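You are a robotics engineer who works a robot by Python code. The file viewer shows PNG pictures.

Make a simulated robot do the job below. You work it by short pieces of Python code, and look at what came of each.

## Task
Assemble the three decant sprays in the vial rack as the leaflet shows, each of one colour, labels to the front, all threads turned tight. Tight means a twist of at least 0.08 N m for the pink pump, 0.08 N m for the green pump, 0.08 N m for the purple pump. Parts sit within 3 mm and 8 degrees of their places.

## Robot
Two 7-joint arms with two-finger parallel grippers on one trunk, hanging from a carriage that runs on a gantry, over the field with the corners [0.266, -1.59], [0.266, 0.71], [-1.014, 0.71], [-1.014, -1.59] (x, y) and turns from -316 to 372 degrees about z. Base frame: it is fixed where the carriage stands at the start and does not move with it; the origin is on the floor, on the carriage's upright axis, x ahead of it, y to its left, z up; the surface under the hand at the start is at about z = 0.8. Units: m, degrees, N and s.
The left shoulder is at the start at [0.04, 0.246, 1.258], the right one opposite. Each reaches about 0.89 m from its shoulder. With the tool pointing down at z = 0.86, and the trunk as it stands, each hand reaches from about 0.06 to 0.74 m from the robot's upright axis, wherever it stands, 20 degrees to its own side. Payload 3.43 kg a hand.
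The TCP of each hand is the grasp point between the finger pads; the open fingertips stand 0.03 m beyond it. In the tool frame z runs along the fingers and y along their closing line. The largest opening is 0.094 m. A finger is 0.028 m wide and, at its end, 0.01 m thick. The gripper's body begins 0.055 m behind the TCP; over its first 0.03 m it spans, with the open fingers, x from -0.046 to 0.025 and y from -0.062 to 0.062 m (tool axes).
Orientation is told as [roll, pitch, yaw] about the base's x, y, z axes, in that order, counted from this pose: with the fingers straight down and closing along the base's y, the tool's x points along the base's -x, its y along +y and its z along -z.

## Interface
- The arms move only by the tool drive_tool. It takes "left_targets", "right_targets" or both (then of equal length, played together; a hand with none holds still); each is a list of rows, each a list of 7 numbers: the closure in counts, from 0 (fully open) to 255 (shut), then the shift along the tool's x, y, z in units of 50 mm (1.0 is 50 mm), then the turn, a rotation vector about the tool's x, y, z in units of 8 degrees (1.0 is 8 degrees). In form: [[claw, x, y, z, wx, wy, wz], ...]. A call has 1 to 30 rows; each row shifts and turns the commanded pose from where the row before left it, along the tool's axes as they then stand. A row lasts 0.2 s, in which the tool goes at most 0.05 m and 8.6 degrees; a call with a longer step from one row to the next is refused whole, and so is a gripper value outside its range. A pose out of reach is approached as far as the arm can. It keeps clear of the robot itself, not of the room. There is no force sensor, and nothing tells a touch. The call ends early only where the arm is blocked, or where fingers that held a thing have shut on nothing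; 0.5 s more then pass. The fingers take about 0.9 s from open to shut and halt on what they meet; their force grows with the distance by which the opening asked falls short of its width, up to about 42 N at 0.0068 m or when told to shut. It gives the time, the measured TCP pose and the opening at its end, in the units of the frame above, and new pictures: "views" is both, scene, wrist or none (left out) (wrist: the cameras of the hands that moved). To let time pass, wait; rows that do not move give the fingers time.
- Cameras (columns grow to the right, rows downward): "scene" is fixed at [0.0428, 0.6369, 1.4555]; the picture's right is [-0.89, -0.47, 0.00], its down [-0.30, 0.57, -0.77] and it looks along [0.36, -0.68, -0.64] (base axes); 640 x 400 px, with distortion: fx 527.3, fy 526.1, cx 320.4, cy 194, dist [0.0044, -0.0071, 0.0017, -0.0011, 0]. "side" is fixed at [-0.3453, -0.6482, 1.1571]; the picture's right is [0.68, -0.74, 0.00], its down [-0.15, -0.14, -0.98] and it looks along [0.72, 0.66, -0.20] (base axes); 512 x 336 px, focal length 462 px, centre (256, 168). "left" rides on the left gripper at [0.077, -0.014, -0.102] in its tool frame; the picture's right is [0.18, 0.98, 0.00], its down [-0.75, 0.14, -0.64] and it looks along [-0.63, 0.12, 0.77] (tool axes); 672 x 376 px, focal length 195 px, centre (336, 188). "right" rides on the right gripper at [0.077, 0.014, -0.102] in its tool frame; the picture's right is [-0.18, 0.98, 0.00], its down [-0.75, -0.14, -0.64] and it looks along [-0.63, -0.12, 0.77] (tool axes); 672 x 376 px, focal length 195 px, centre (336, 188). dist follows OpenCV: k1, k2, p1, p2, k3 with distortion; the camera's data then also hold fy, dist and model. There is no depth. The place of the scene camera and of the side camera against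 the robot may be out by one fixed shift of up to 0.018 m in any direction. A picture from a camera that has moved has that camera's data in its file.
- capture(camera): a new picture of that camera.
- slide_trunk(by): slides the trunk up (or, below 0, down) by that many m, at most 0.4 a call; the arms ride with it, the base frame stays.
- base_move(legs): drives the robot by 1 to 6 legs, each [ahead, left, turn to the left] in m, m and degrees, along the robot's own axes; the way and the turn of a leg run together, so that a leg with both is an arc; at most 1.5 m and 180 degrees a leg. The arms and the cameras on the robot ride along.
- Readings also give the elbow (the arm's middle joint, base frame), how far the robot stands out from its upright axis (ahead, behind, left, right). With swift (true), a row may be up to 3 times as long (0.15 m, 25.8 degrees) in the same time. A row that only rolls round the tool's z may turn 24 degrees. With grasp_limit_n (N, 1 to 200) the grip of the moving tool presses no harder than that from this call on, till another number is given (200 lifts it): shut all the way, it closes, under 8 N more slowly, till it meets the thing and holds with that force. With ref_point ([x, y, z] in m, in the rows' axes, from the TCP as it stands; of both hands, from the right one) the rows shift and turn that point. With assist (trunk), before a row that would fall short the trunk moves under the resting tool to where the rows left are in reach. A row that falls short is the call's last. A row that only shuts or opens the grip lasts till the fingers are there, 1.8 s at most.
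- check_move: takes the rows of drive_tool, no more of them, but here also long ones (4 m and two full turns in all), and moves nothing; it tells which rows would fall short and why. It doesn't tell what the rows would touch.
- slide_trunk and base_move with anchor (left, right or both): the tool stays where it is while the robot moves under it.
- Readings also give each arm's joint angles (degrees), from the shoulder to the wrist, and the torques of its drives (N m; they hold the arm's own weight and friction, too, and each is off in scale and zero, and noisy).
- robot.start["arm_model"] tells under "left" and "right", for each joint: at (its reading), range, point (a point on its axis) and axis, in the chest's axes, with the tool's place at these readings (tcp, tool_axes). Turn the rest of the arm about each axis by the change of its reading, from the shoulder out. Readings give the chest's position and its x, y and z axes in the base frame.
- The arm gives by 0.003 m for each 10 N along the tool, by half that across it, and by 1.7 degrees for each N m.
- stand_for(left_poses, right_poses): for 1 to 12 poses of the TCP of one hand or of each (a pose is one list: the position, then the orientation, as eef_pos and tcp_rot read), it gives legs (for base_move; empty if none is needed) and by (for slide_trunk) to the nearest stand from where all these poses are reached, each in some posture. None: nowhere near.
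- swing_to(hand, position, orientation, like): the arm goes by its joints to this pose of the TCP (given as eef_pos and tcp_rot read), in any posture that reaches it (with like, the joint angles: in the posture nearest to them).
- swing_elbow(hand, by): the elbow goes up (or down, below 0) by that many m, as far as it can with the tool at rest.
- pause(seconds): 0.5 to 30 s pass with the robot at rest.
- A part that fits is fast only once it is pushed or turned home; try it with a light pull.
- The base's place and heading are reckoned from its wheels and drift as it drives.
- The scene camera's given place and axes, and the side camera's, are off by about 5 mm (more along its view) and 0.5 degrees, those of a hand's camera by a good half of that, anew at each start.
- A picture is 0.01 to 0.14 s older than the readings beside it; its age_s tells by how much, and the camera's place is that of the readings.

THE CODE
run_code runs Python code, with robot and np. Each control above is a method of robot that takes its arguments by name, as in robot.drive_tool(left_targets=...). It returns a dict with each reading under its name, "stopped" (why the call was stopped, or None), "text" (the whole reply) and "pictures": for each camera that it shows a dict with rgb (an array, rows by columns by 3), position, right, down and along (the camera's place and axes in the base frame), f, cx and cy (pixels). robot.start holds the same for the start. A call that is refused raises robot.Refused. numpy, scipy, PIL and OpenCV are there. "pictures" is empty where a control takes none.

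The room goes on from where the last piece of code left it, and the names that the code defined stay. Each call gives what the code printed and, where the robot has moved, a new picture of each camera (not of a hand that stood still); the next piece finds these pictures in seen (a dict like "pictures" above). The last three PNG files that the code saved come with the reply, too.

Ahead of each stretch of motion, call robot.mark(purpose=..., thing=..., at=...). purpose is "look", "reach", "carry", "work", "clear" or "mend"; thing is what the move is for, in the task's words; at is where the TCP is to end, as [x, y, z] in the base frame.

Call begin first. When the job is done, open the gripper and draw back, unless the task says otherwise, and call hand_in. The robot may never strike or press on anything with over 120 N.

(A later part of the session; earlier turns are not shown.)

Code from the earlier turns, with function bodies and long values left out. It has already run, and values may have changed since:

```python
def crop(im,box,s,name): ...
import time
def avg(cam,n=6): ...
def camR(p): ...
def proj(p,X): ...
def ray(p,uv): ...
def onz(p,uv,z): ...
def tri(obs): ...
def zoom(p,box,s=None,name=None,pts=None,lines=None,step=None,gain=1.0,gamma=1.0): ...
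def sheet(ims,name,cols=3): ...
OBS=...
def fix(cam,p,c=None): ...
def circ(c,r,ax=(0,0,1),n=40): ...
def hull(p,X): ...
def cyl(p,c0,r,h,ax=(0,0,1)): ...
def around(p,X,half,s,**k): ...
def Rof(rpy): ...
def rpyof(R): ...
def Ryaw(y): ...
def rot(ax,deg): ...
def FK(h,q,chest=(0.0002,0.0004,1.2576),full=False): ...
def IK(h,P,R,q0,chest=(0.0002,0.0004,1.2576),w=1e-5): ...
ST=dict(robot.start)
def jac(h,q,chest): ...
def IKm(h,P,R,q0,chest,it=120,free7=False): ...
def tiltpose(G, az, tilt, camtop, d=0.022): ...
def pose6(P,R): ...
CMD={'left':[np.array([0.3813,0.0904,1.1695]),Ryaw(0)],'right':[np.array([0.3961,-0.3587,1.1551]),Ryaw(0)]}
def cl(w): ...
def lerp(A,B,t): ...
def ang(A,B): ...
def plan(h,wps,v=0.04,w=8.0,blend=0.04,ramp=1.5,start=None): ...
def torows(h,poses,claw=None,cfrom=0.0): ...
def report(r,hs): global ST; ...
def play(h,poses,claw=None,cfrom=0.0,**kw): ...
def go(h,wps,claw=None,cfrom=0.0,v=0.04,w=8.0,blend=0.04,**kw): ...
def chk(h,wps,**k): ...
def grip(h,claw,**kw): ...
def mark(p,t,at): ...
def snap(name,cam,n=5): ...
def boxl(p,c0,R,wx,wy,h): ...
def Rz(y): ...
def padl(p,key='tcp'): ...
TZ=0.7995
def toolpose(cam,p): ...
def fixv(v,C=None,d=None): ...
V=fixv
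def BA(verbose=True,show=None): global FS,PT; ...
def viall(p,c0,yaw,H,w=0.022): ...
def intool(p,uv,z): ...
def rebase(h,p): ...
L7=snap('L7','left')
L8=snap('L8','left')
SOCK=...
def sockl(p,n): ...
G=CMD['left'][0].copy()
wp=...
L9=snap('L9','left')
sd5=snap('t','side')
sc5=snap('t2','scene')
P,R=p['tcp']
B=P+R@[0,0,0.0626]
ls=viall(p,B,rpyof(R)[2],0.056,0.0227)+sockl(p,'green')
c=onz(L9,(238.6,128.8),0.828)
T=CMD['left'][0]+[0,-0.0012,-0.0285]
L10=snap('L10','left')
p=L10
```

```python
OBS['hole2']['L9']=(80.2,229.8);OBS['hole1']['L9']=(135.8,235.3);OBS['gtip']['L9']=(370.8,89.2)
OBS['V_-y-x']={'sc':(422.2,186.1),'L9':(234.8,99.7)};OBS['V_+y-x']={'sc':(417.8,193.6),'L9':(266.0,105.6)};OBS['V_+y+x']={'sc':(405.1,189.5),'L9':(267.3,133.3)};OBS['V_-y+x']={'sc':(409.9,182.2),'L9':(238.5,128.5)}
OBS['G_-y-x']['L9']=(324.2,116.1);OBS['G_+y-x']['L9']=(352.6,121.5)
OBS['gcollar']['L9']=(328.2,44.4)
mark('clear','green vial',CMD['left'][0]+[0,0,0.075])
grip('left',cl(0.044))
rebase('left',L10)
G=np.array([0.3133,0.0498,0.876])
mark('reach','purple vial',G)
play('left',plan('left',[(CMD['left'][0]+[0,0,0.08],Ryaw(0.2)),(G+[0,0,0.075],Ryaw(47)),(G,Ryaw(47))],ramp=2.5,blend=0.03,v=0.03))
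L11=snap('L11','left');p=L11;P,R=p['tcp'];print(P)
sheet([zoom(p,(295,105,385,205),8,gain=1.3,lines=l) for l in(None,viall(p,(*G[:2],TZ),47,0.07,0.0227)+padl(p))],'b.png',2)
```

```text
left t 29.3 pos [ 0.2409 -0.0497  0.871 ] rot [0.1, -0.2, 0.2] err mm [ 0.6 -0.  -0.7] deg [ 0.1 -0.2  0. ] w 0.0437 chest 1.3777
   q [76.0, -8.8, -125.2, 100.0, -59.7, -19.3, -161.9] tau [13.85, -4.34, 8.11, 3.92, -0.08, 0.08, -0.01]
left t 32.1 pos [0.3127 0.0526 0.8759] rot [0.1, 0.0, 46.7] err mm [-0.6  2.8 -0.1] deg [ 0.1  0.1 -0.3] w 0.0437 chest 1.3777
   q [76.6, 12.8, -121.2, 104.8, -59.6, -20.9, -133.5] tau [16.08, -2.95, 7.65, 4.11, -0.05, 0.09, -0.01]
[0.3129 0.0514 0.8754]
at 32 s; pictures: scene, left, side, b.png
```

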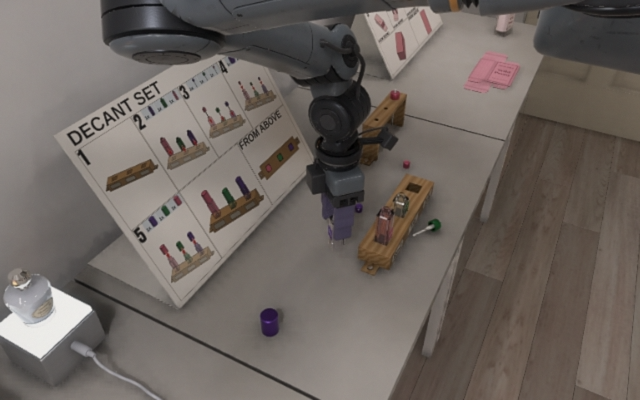

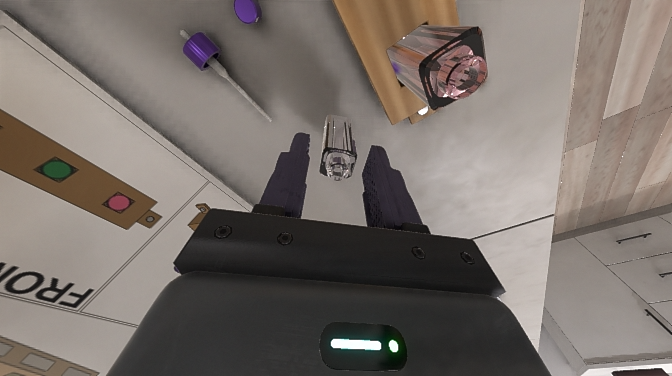

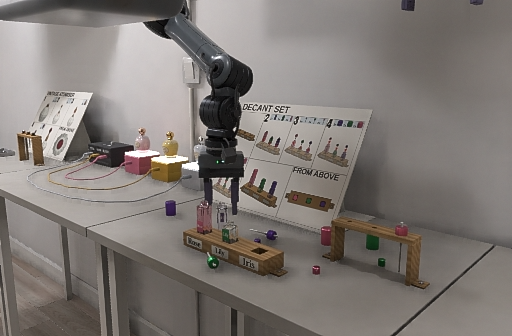

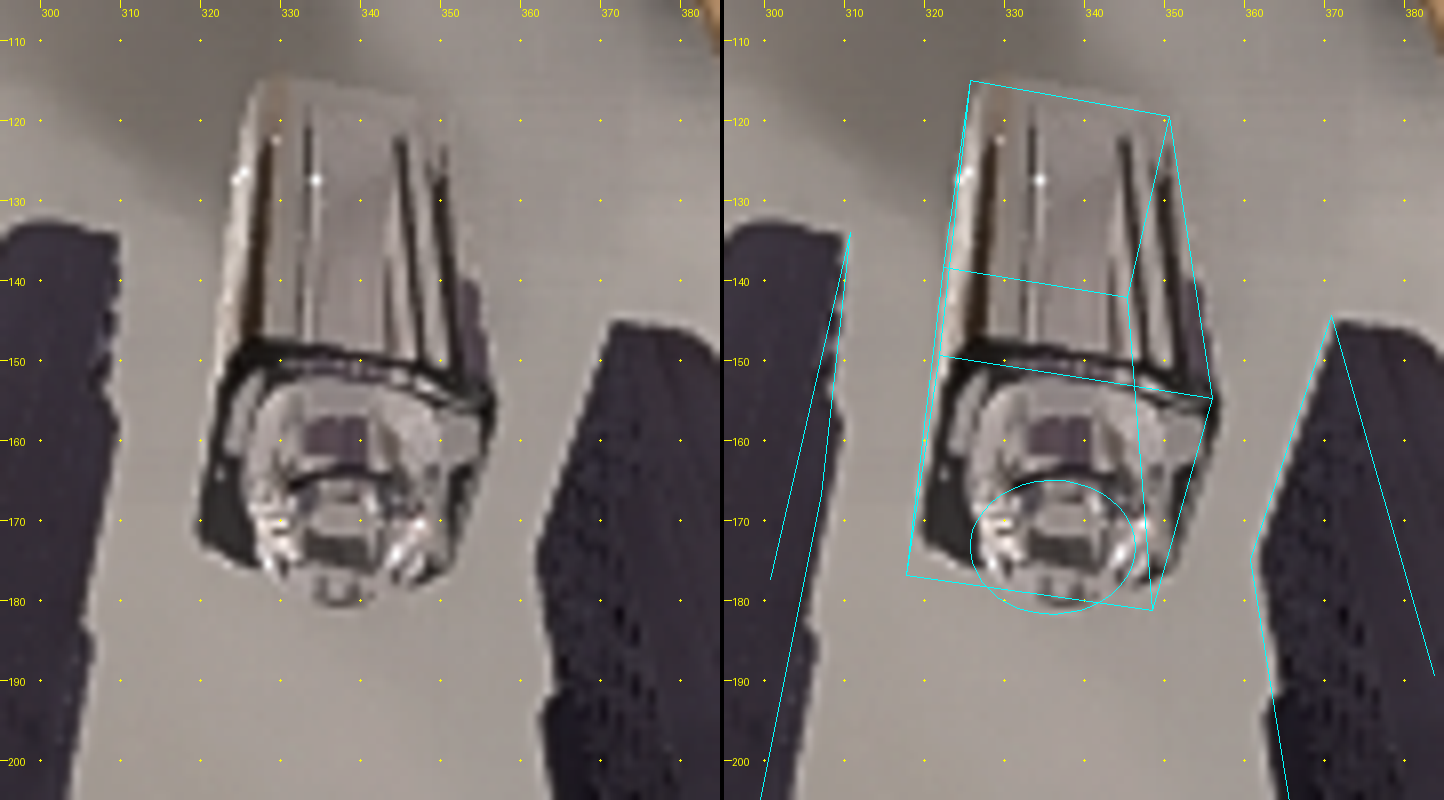

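```python
grip('left',255,grasp_limit_n=20)
assert 0.020<ST['left_gripper_width']<0.0245
rebase('left',L11);G=CMD['left'][0].copy()
wp=[(G+[0,0,0.075],Ryaw(47)),((0.285,-0.075,0.95),Ryaw(135)),((0.2408,-0.1242,0.95),Ryaw(180.2)),((0.2408,-0.1242,0.912),Ryaw(180.2))]
chk('left',wp)
mark('carry','purple vial',(0.2416,-0.1242,0.885))
play('left',plan('left',wp,ramp=3,v=0.035))
L12=snap('L12','left');sd5=snap('t','side');sc5=snap('t2','scene')
p=L12;P,R=p['tcp'];B=P+R@[0.001,0,0.0759];print(P,B)
ls=viall(p,B,rpyof(R)[2],0.07,0.0227)+sockl(p,'purple')
sheet([zoom(p,(295,95,385,195),8,gain=1.3),zoom(p,(295,95,385,195),8,gain=1.3,lines=ls)],'a.png',2)
sheet([around(p,B+[0,0,0.02],30,10,gain=1.3,lines=(viall(p,B,90,0.07,0.0227) if k else None)) for k in(0,1) for p in(sd5,sc5)],'c.png',2)
sheet([zoom(L11,(170,0,290,130),7,gain=1.6),zoom(L11,(400,15,500,115),9,gain=1.3)],'b.png',2)
```

```text
left t 33.9 pos [0.3128 0.0527 0.8758] rot [0.0, -0.1, 46.6] err mm [-0.5  2.9 -0.2] deg [ 0.1 -0.1 -0.4] w 0.0237 chest 1.3777
   q [76.6, 12.8, -121.2, 104.7, -59.6, -21.0, -133.5] tau [16.12, -2.37, 7.84, 3.72, -0.09, 0.13, -0.04]
20 every row is in reach
left t 38.8 pos [ 0.2412 -0.1265  0.9115] rot [0.0, 0.0, 179.9] err mm [ 0.4 -2.3 -0.5] deg [ 0.   0.  -0.3] w 0.0236 chest 1.3774
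   q [73.8, -16.8, -114.7, 90.9, -70.3, -15.9, 18.1] tau [13.28, -5.25, 9.1, 3.13, -0.03, -0.01, -0.11]
[ 0.2415 -0.1262  0.9108] [ 0.2426 -0.1263  0.8349]
at 39 s; pictures: scene, left, side, a.png, c.png, b.png
```

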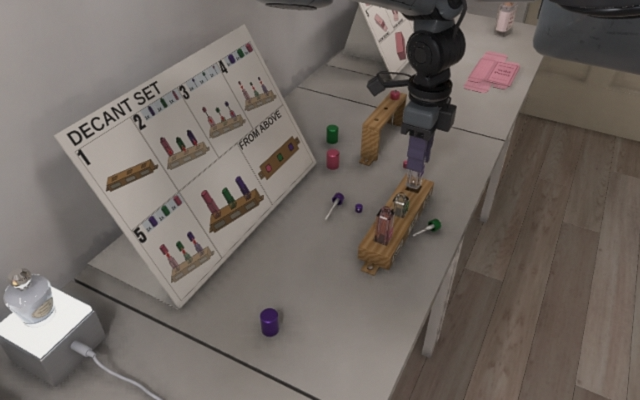

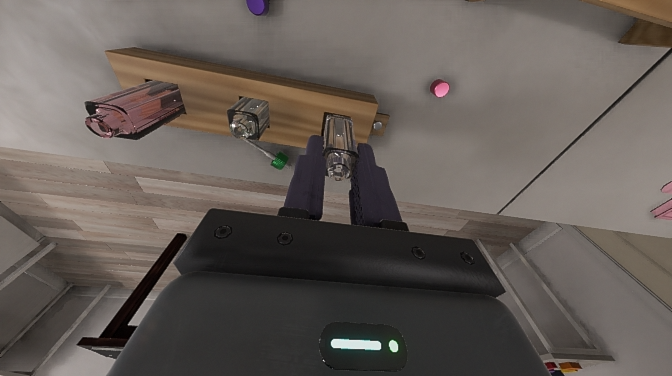

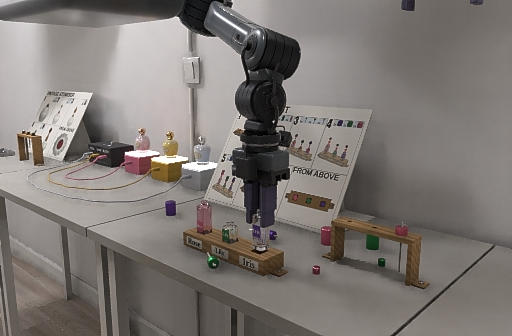

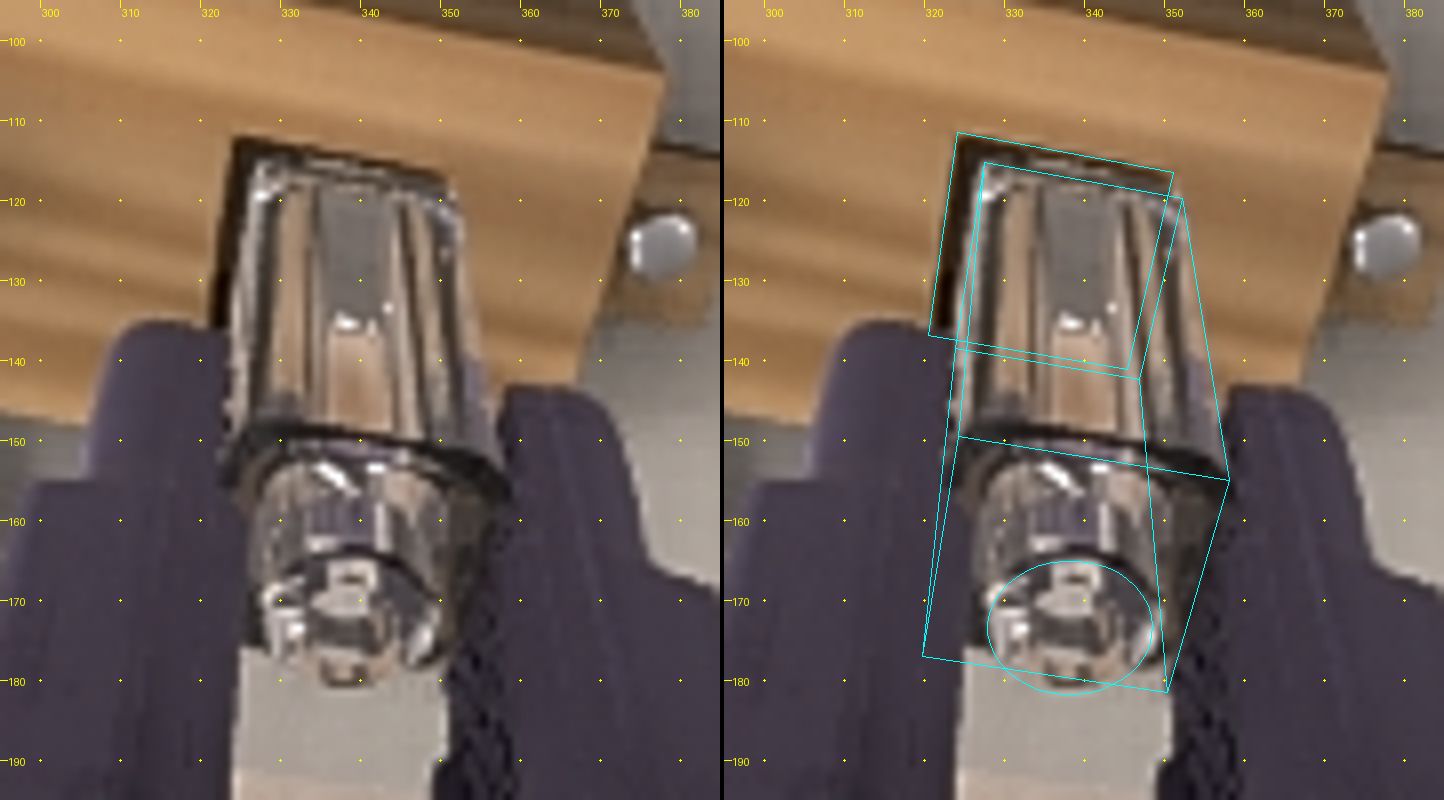

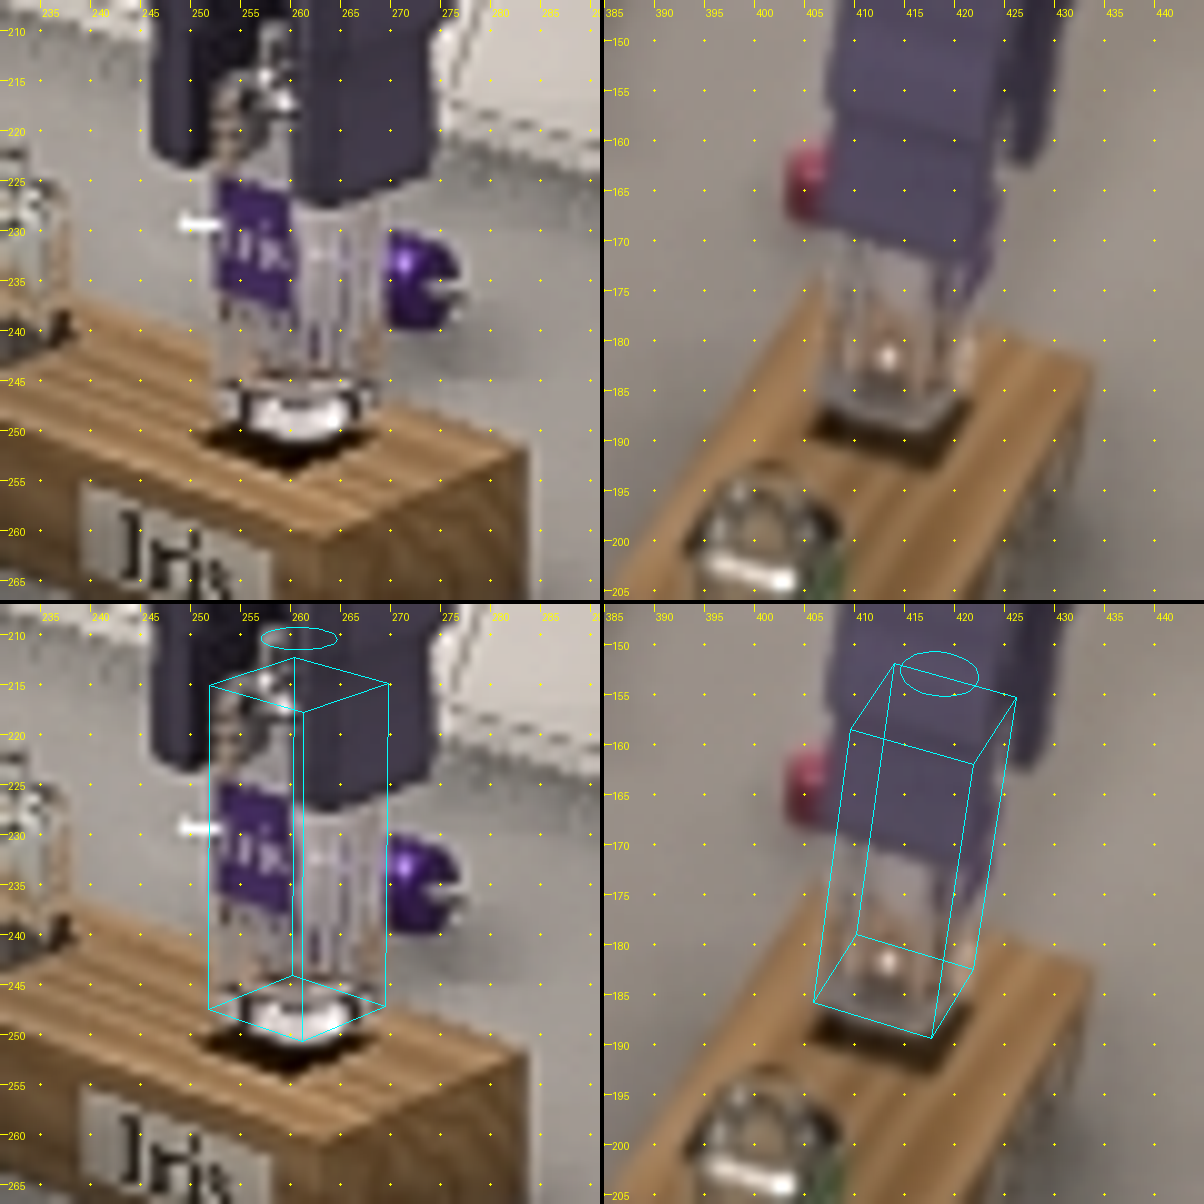

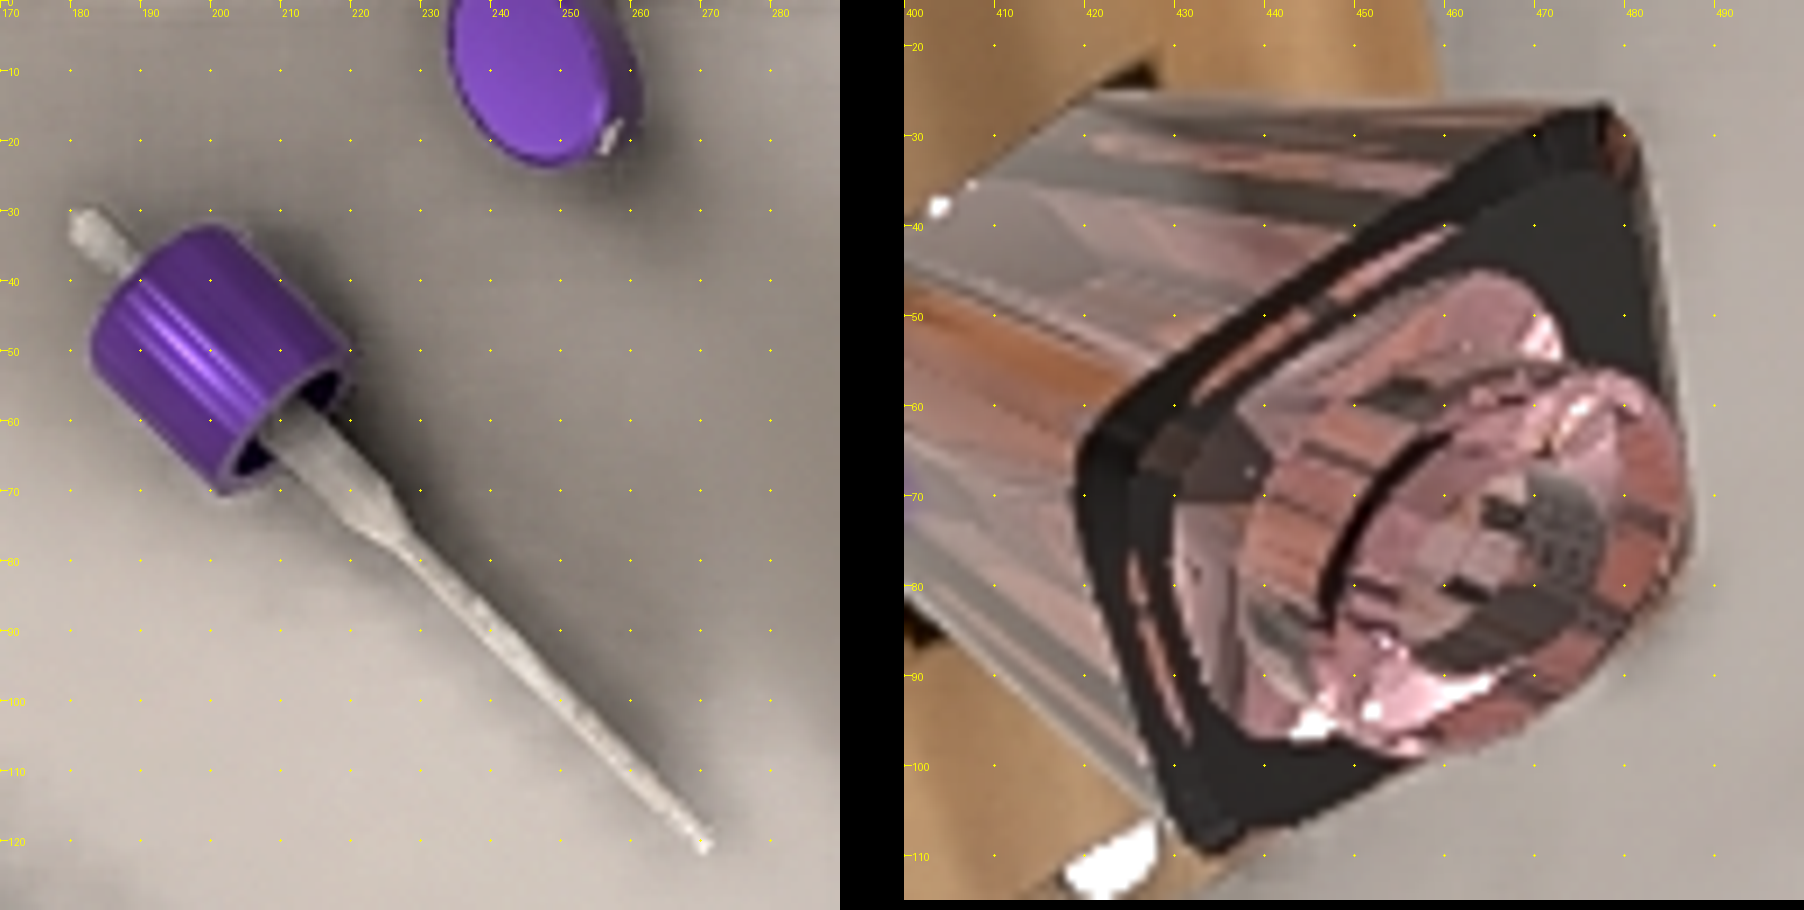

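```python
rebase('left',L12)
T=CMD['left'][0]+[-0.0017,0.0021,-0.0263]
mark('carry','purple vial',T)
go('left',[(T+[0,0,0.0235],Ryaw(180.3)),(T,Ryaw(180.3))],v=0.008,blend=0.002)
L13=snap('L13','left');p=L13;print(p['tcp'][0])
sheet([zoom(p,(295,95,385,195),8,gain=1.3,lines=sockl(p,'purple')),around(snap('t','side'),(0.2416,-0.124,0.85),30,12)],'a.png',2)
```

```text
left t 40.0 pos [ 0.2402 -0.1235  0.8869] rot [0.1, -0.1, 179.8] err mm [0.4 0.6 2.4] deg [-0.1  0.1 -0.5] w 0.0236 chest 1.3774
   q [71.4, -16.7, -117.3, 88.3, -67.6, -17.2, 15.8] tau [13.66, -4.93, 8.25, 3.47, -0.44, 0.08, -0.1]
[ 0.2403 -0.1237  0.8867]
at 40 s; pictures: scene, left, side, a.png
```

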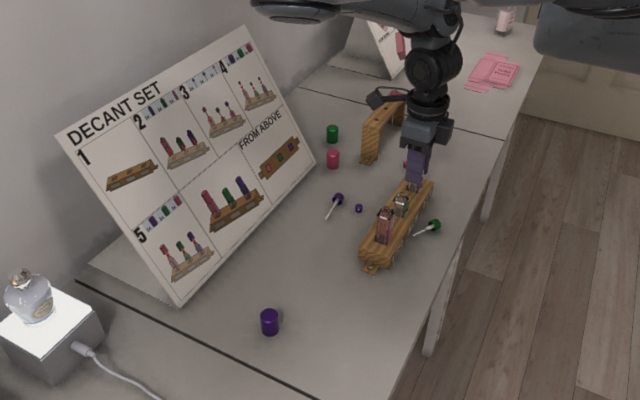

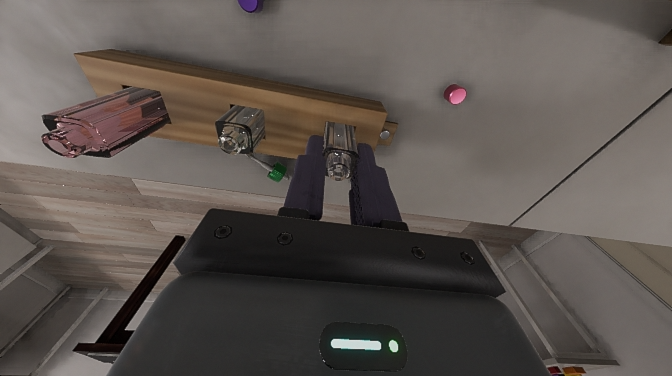

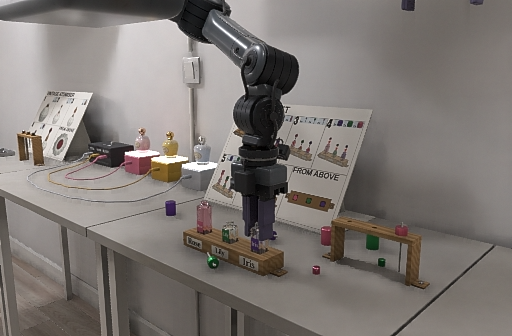

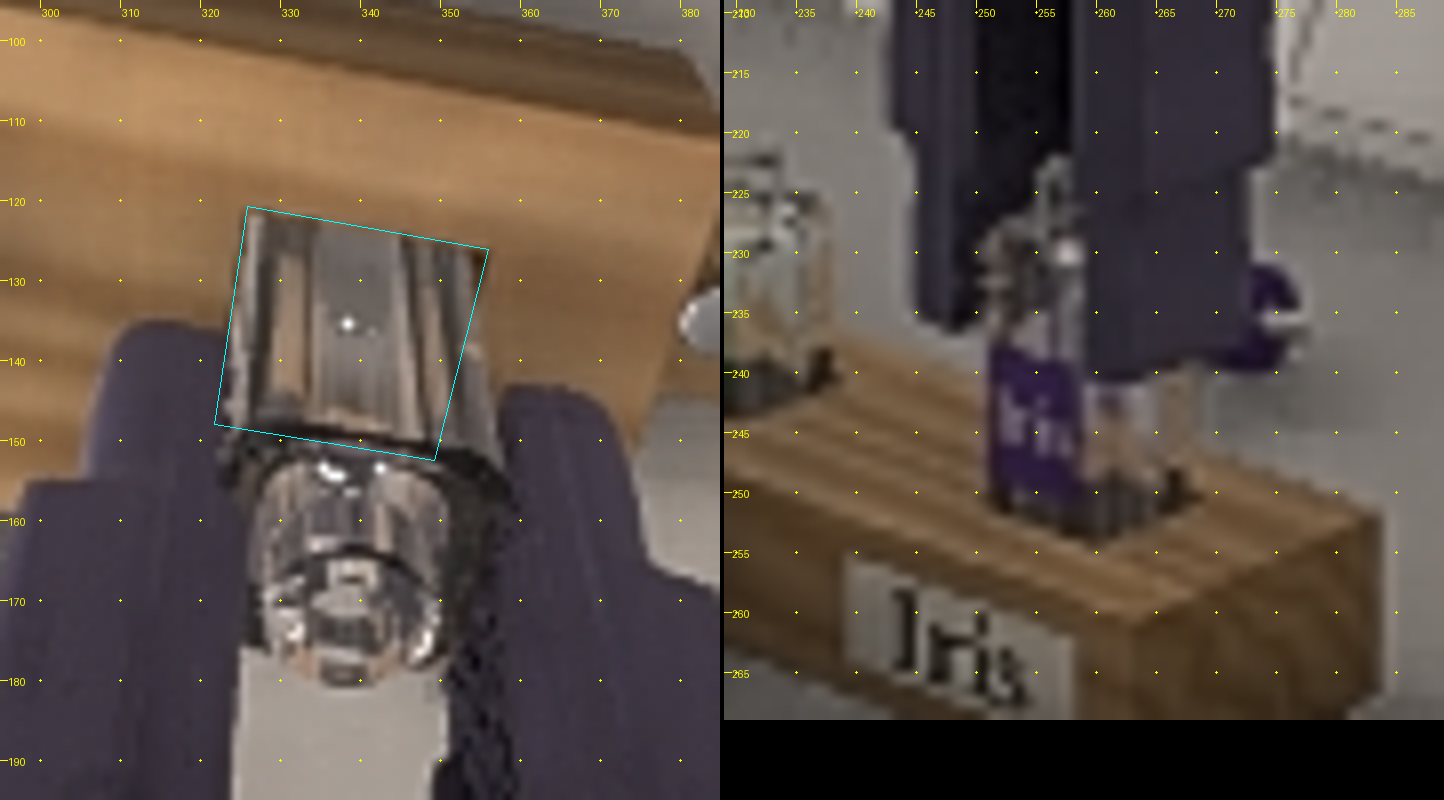

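```python
ims=[]
for X in([0.2416,0.0255,0.891],[0.2416,-0.0492,0.8645]):
    for v in (['L7','L9','L10','L11','L12','L13'] if X[1]>0 else ['L12','L13']):
        p=V(v); half=30 if v=='L11' else 20
        ims.append(around(p,X,half,8 if v=='L11' else 12,gain=1.3,lines=[proj(p,circ(X,0.0068)),proj(p,circ(X,0.004))]))
sheet(ims,'a.png',4)
```

```text
at 40 s; pictures: a.png
```

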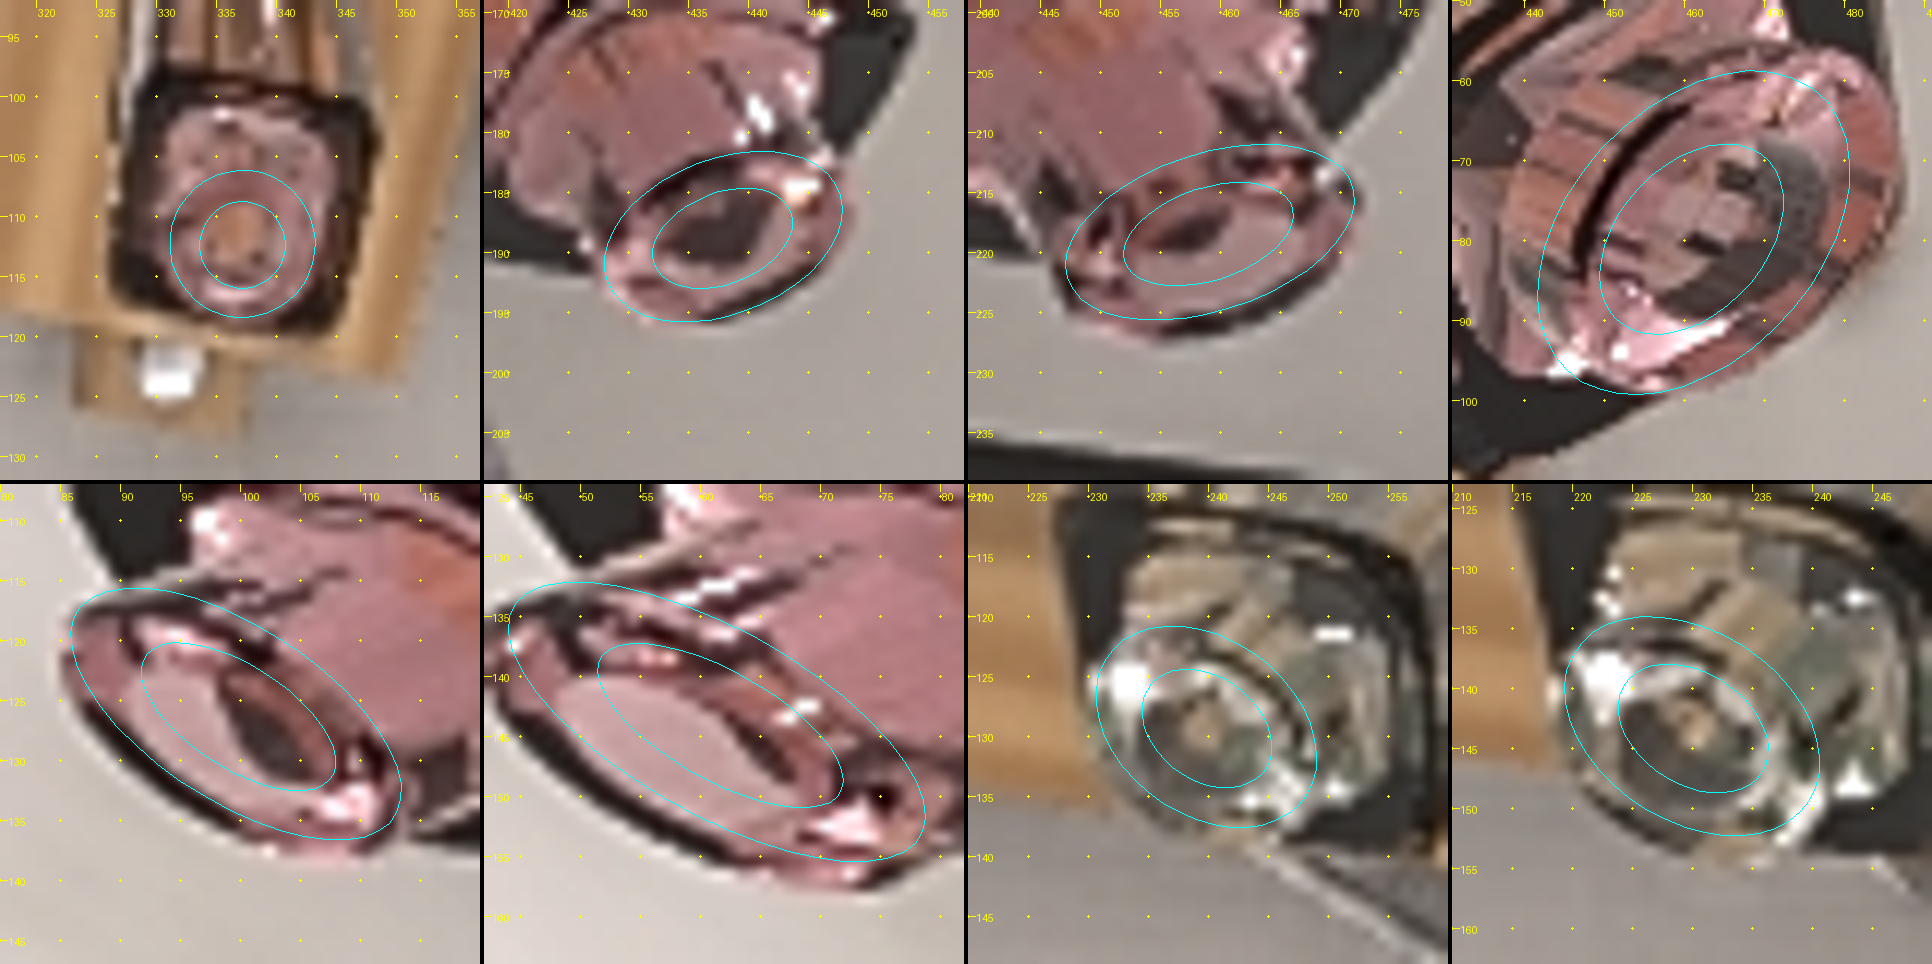

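```python
OBS['neckP']={'L7':(336.8,112.0),'L9':(438.2,188.9),'L10':(459.3,219.8),'L11':(466.3,77.5),'L12':(98.7,127.5),'L13':(60.0,146.0)}
OBS['neckG']={'L12':(239.3,130.3),'L13':(229.5,145.0)}
OBS['ptip']['L11']=(270.8,121.2)
OBS['V_+y+x']['L12']=(324.2,111.7);OBS['V_-y+x']['L12']=(351,116.8);OBS['rackBR']['L12']=(378.3,104.0)
PARK=np.array([0.3228,0.2463,0.93])
mark('clear','purple vial',PARK)
grip('left',cl(0.046))
rebase('left',L13)
wp=[(CMD['left'][0]+[0,0,0.07],Ryaw(180.3)),((0.30,0.05,0.96),Ryaw(180.3)),(PARK,Ryaw(180.3))]
chk('left',wp)
play('left',plan('left',wp,ramp=2.5,blend=0.03))
L14=snap('L14','left');print(L14['tcp'][0])
sdA=snap('sdA','side');scA=snap('scA','scene')
zoom(L14,(300,80,620,220),5,'a.png',gain=1.3)
sheet([zoom(sdA,(185,190,290,275),9,gain=1.3),zoom(scA,(355,160,445,260),9,gain=1.3)],'b.png',2)
```

```text
left t 41.0 pos [ 0.2387 -0.1238  0.8864] rot [0.2, 0.0, -179.6] err mm [-1.1  0.3  1.9] deg [-0.2 -0.   0.1] w 0.0457 chest 1.3774
   q [71.3, -16.6, -117.2, 88.4, -67.6, -17.3, 16.2] tau [13.27, -6.54, 8.41, 3.08, -0.09, 0.14, -0.05]
13 every row is in reach
left t 44.3 pos [0.3234 0.2448 0.9307] rot [0.2, 0.0, -179.6] err mm [ 0.6 -1.5  0.7] deg [-0.2 -0.   0.1] w 0.0457 chest 1.3781
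   q [86.0, 49.9, -124.3, 121.9, -58.1, -21.0, -22.9] tau [13.66, -1.77, 6.88, 3.47, -0.27, 0.03, -0.01]
[0.3234 0.2456 0.9306]
at 44 s; pictures: scene, left, side, a.png, b.png
```

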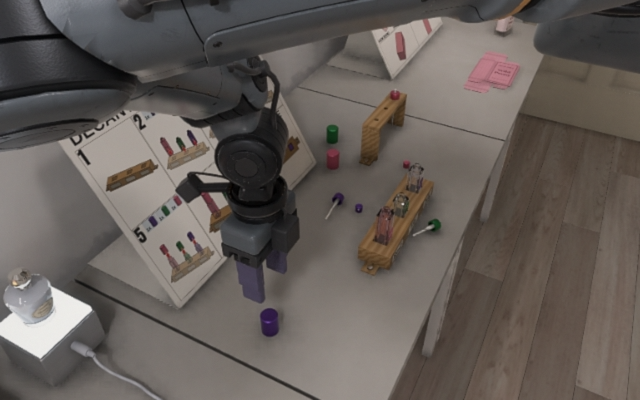

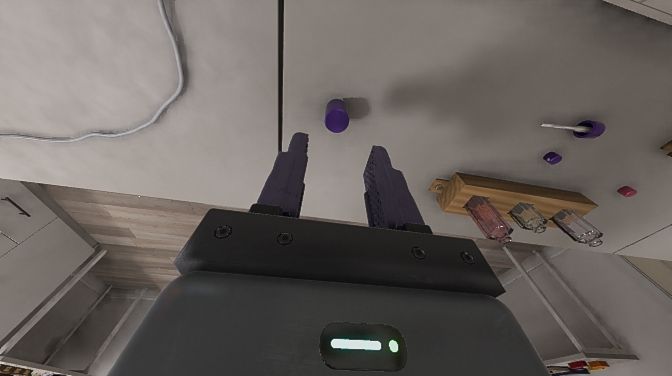

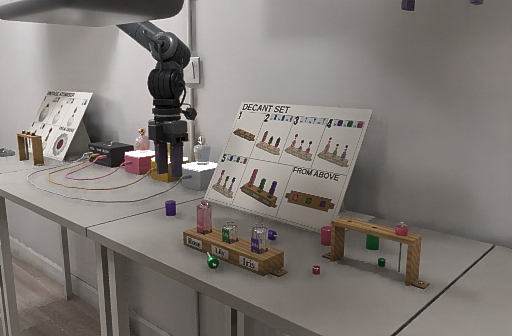

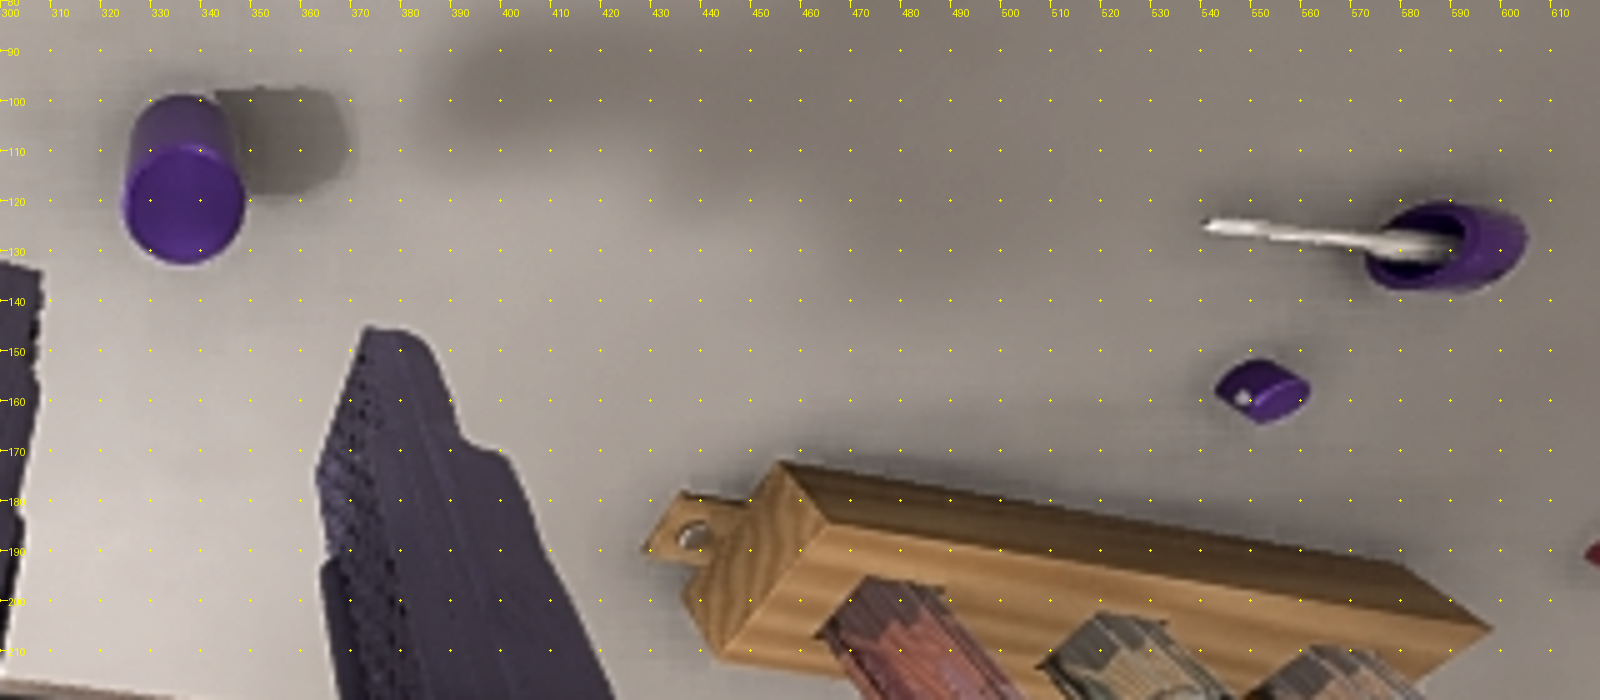

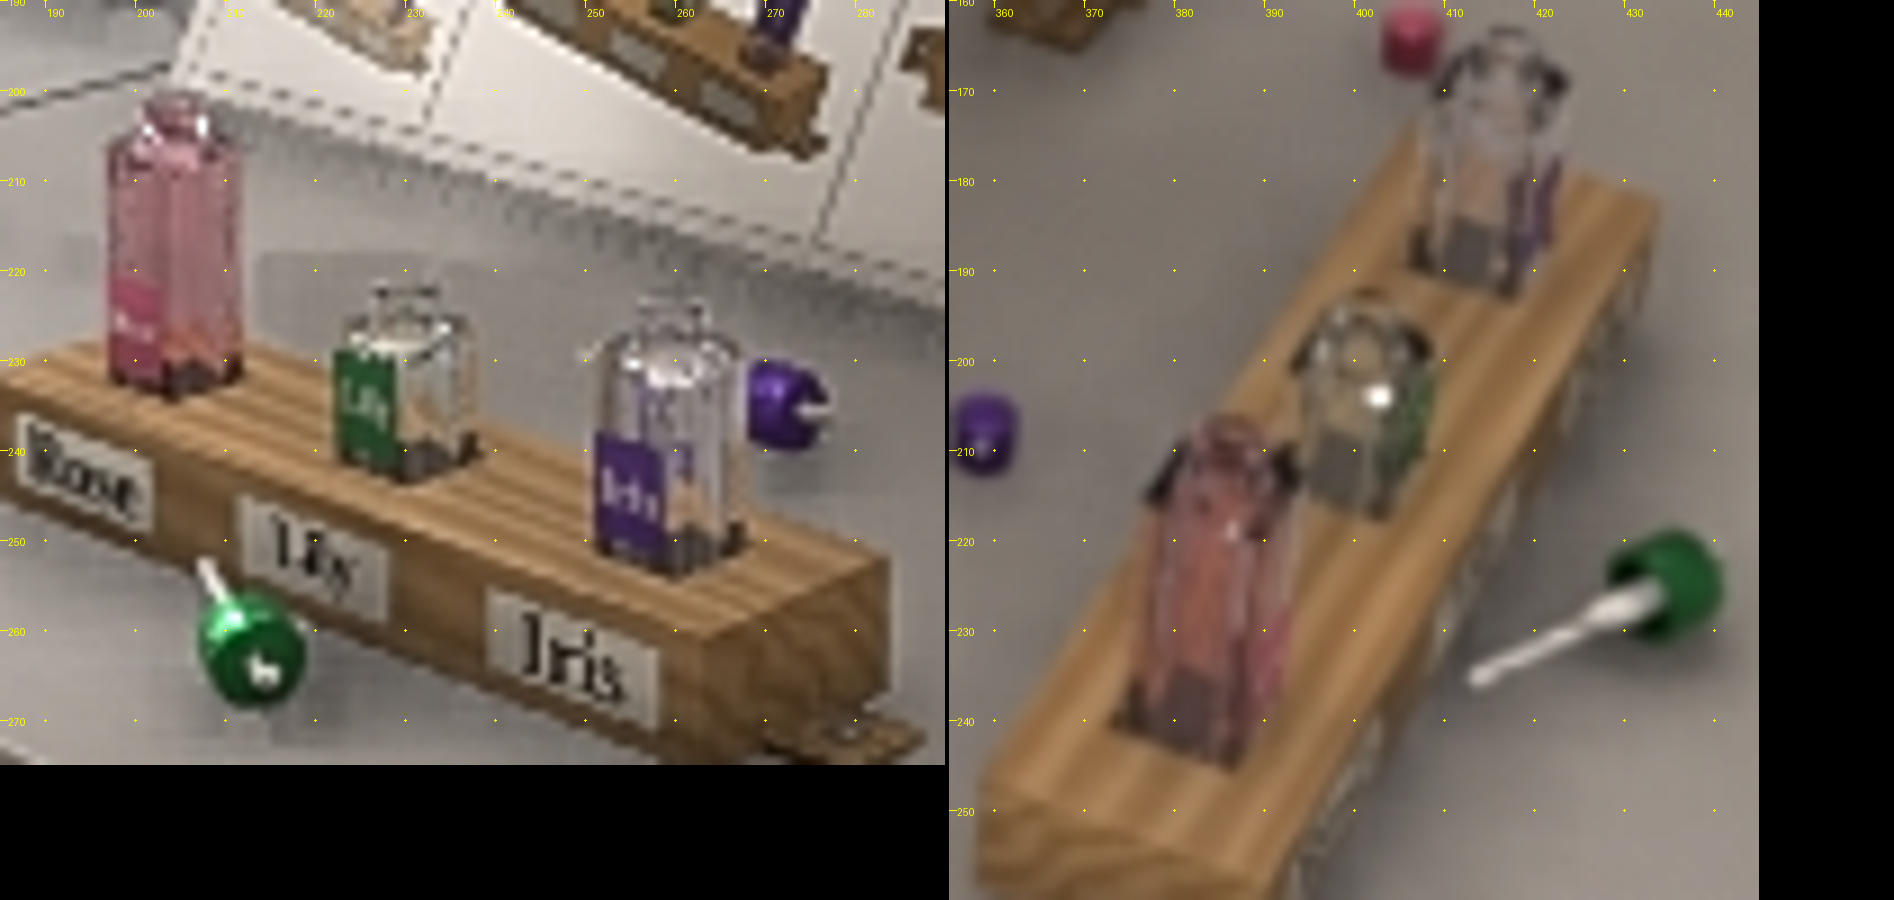

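```python
OBS['purplecap']['L14']=(336.8,120.9);OBS['rackBL']['L14']=(465.3,184.4);OBS['rackBR']['L14']=(599,205.6);OBS['rackFL']['L14']=(444.3,212.3);OBS['ptip']['L14']=(541.5,125.2);OBS['pcollar']['L14']=(589.2,129.2);OBS['purplehead']['L14']=(552.5,158.1)
OBS['neckG'].update({'sd':(230,222.6),'sc':(401.3,194.6)});OBS['neckP'].update({'sd':(204.4,201.0),'sc':(385.8,208.5)})
OBS['neckV']={'sd':(259.4,224.0),'sc':(416.5,165.4),'L13':(338.5,172.3)}
t=time.time();BA(show=['neck','V_','G_','P_','tip','collar','head','cap','stem']);print(time.time()-t)
L14=V('L14')
zoom(L14,(470,205,620,265),12,'a.png',gain=1.3,lines=[proj(L14,circ(PT[n],0.0068)) for n in('neckP','neckG','neckV')])
def unit(v): v=np.array(v,float); return v/np.linalg.norm(v)
PR,PH=0.0095,0.0135
def pumpl(p,C,a,L):
    # C collar centre, a axis toward the tube's tip, L centre to tip
    C=np.array(C);a=unit(a)
    return [cyl(p,C-a*PH/2,PR,PH,a),cyl(p,C-a*PH/2,0.002,0.007,-a),cyl(p,C+a*PH/2,0.003,0.010,a),cyl(p,C+a*(PH/2+0.014),0.0013,L-PH/2-0.014,a)]
ims=[]
for n,vs in(('g',['L9','L10','L7']),('p',['L11','L14','L7'])):
    C=PT[n+'collar'];a=PT[n+'tip']-C;print(n,np.linalg.norm(a),unit(a))
    for v in vs: p=V(v);ims.append(around(p,C+unit(a)*0.005,30,10,gain=1.5,lines=pumpl(p,C,a,np.linalg.norm(a))))
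sheet(ims,'b.png',3)
```

```text
scene [ 4.   5.2 21.4] [-0.09 -0.16  0.06]
side [ 3.  10.7 -2.9] [ 0.08 -0.19  0.07]
left [-2.1 -1.2  4.2] [ 0.27  0.06 -0.13]
right [ 0.   1.1 -1.3] [-0.34 -0.21 -0.25]
finger [0.0135 0.0004 0.0299]
{'L0': [0.5, -0.2, 0.0], 'L1': [-0.4, -0.3, -0.6], 'L10': [-0.1, 0.2, 0.1], 'L11': [0.6, -0.4, -0.2], 'L12': [-0.1, -0.2, 0.3], 'L13': [0.1, -0.0, 0.0], 'L14': [-0.3, 0.6, 0.1], 'L3': [0.1, 0.4, 0.4], 'L5': [-0.1, -0.7, -0.3], 'L7': [-0.6, 0.1, 0.1], 'L9': [0.4, 0.4, 0.1], 'R0': [-0.1, 0.2, -0.1]}
F [[0.0, -0.1], [0.1, -0.2], [-0.1, -0.5], [-0.1, 0.2], [0.1, 0.0], [0.2, -0.1], [-0.3, 0.3], [0.1, -0.0], [-0.2, 0.3], [0.2, 0.3], [-0.1, -0.6], [0.2, -0.1], [-0.1, -0.2], [-0.2, -0.0], [0.1, 0.1]]
pinkstem [ 0.3664 -0.3343  0.8987] 
pinkcap [ 0.4199 -0.1506  0.8317] 
greencap [ 0.4618 -0.2325  0.8303] 
purplecap [0.3227 0.2462 0.831 ] 
ptip [0.3546 0.0094 0.8087] 
pcollar [ 0.36   -0.0523  0.8082] 
gtip [ 0.2042 -0.0247  0.8084] 
gcollar [ 0.1797 -0.0671  0.8083] 
pinkhead [ 0.2877 -0.218   0.8037] 
purplehead [ 0.317  -0.0509  0.8034] 
pinkneck [0.4137 0.1137 0.8822] 
greenneck [0.2279 0.2647 0.8557] 
purpleneck [0.3131 0.0497 0.8689] 
P_-y+x [0.2542 0.0129 0.8277] 
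P_-y-x [0.2289 0.013  0.8277] 
G_+y+x [ 0.2542 -0.0367  0.8277] 
G_+y-x [ 0.2289 -0.0367  0.8277] 
G_-y-x [ 0.2289 -0.0621  0.8273] 
V_-y-x [ 0.2293 -0.1374  0.8269] 
V_+y-x [ 0.229  -0.1118  0.8278] 
V_+y+x [ 0.2539 -0.1118  0.8281] 
V_-y+x [ 0.2539 -0.1371  0.8282] 
neckP [0.2413 0.0247 0.8923] 
neckG [ 0.2411 -0.0494  0.8656] 
neckV [ 0.2416 -0.1238  0.8792] 
2.45621919631958
g 0.048961159609684085 [0.5009 0.8655 0.0036]
p 0.061965553978635596 [-0.0871  0.9962  0.0087]
at 44 s; pictures: a.png, b.png
```

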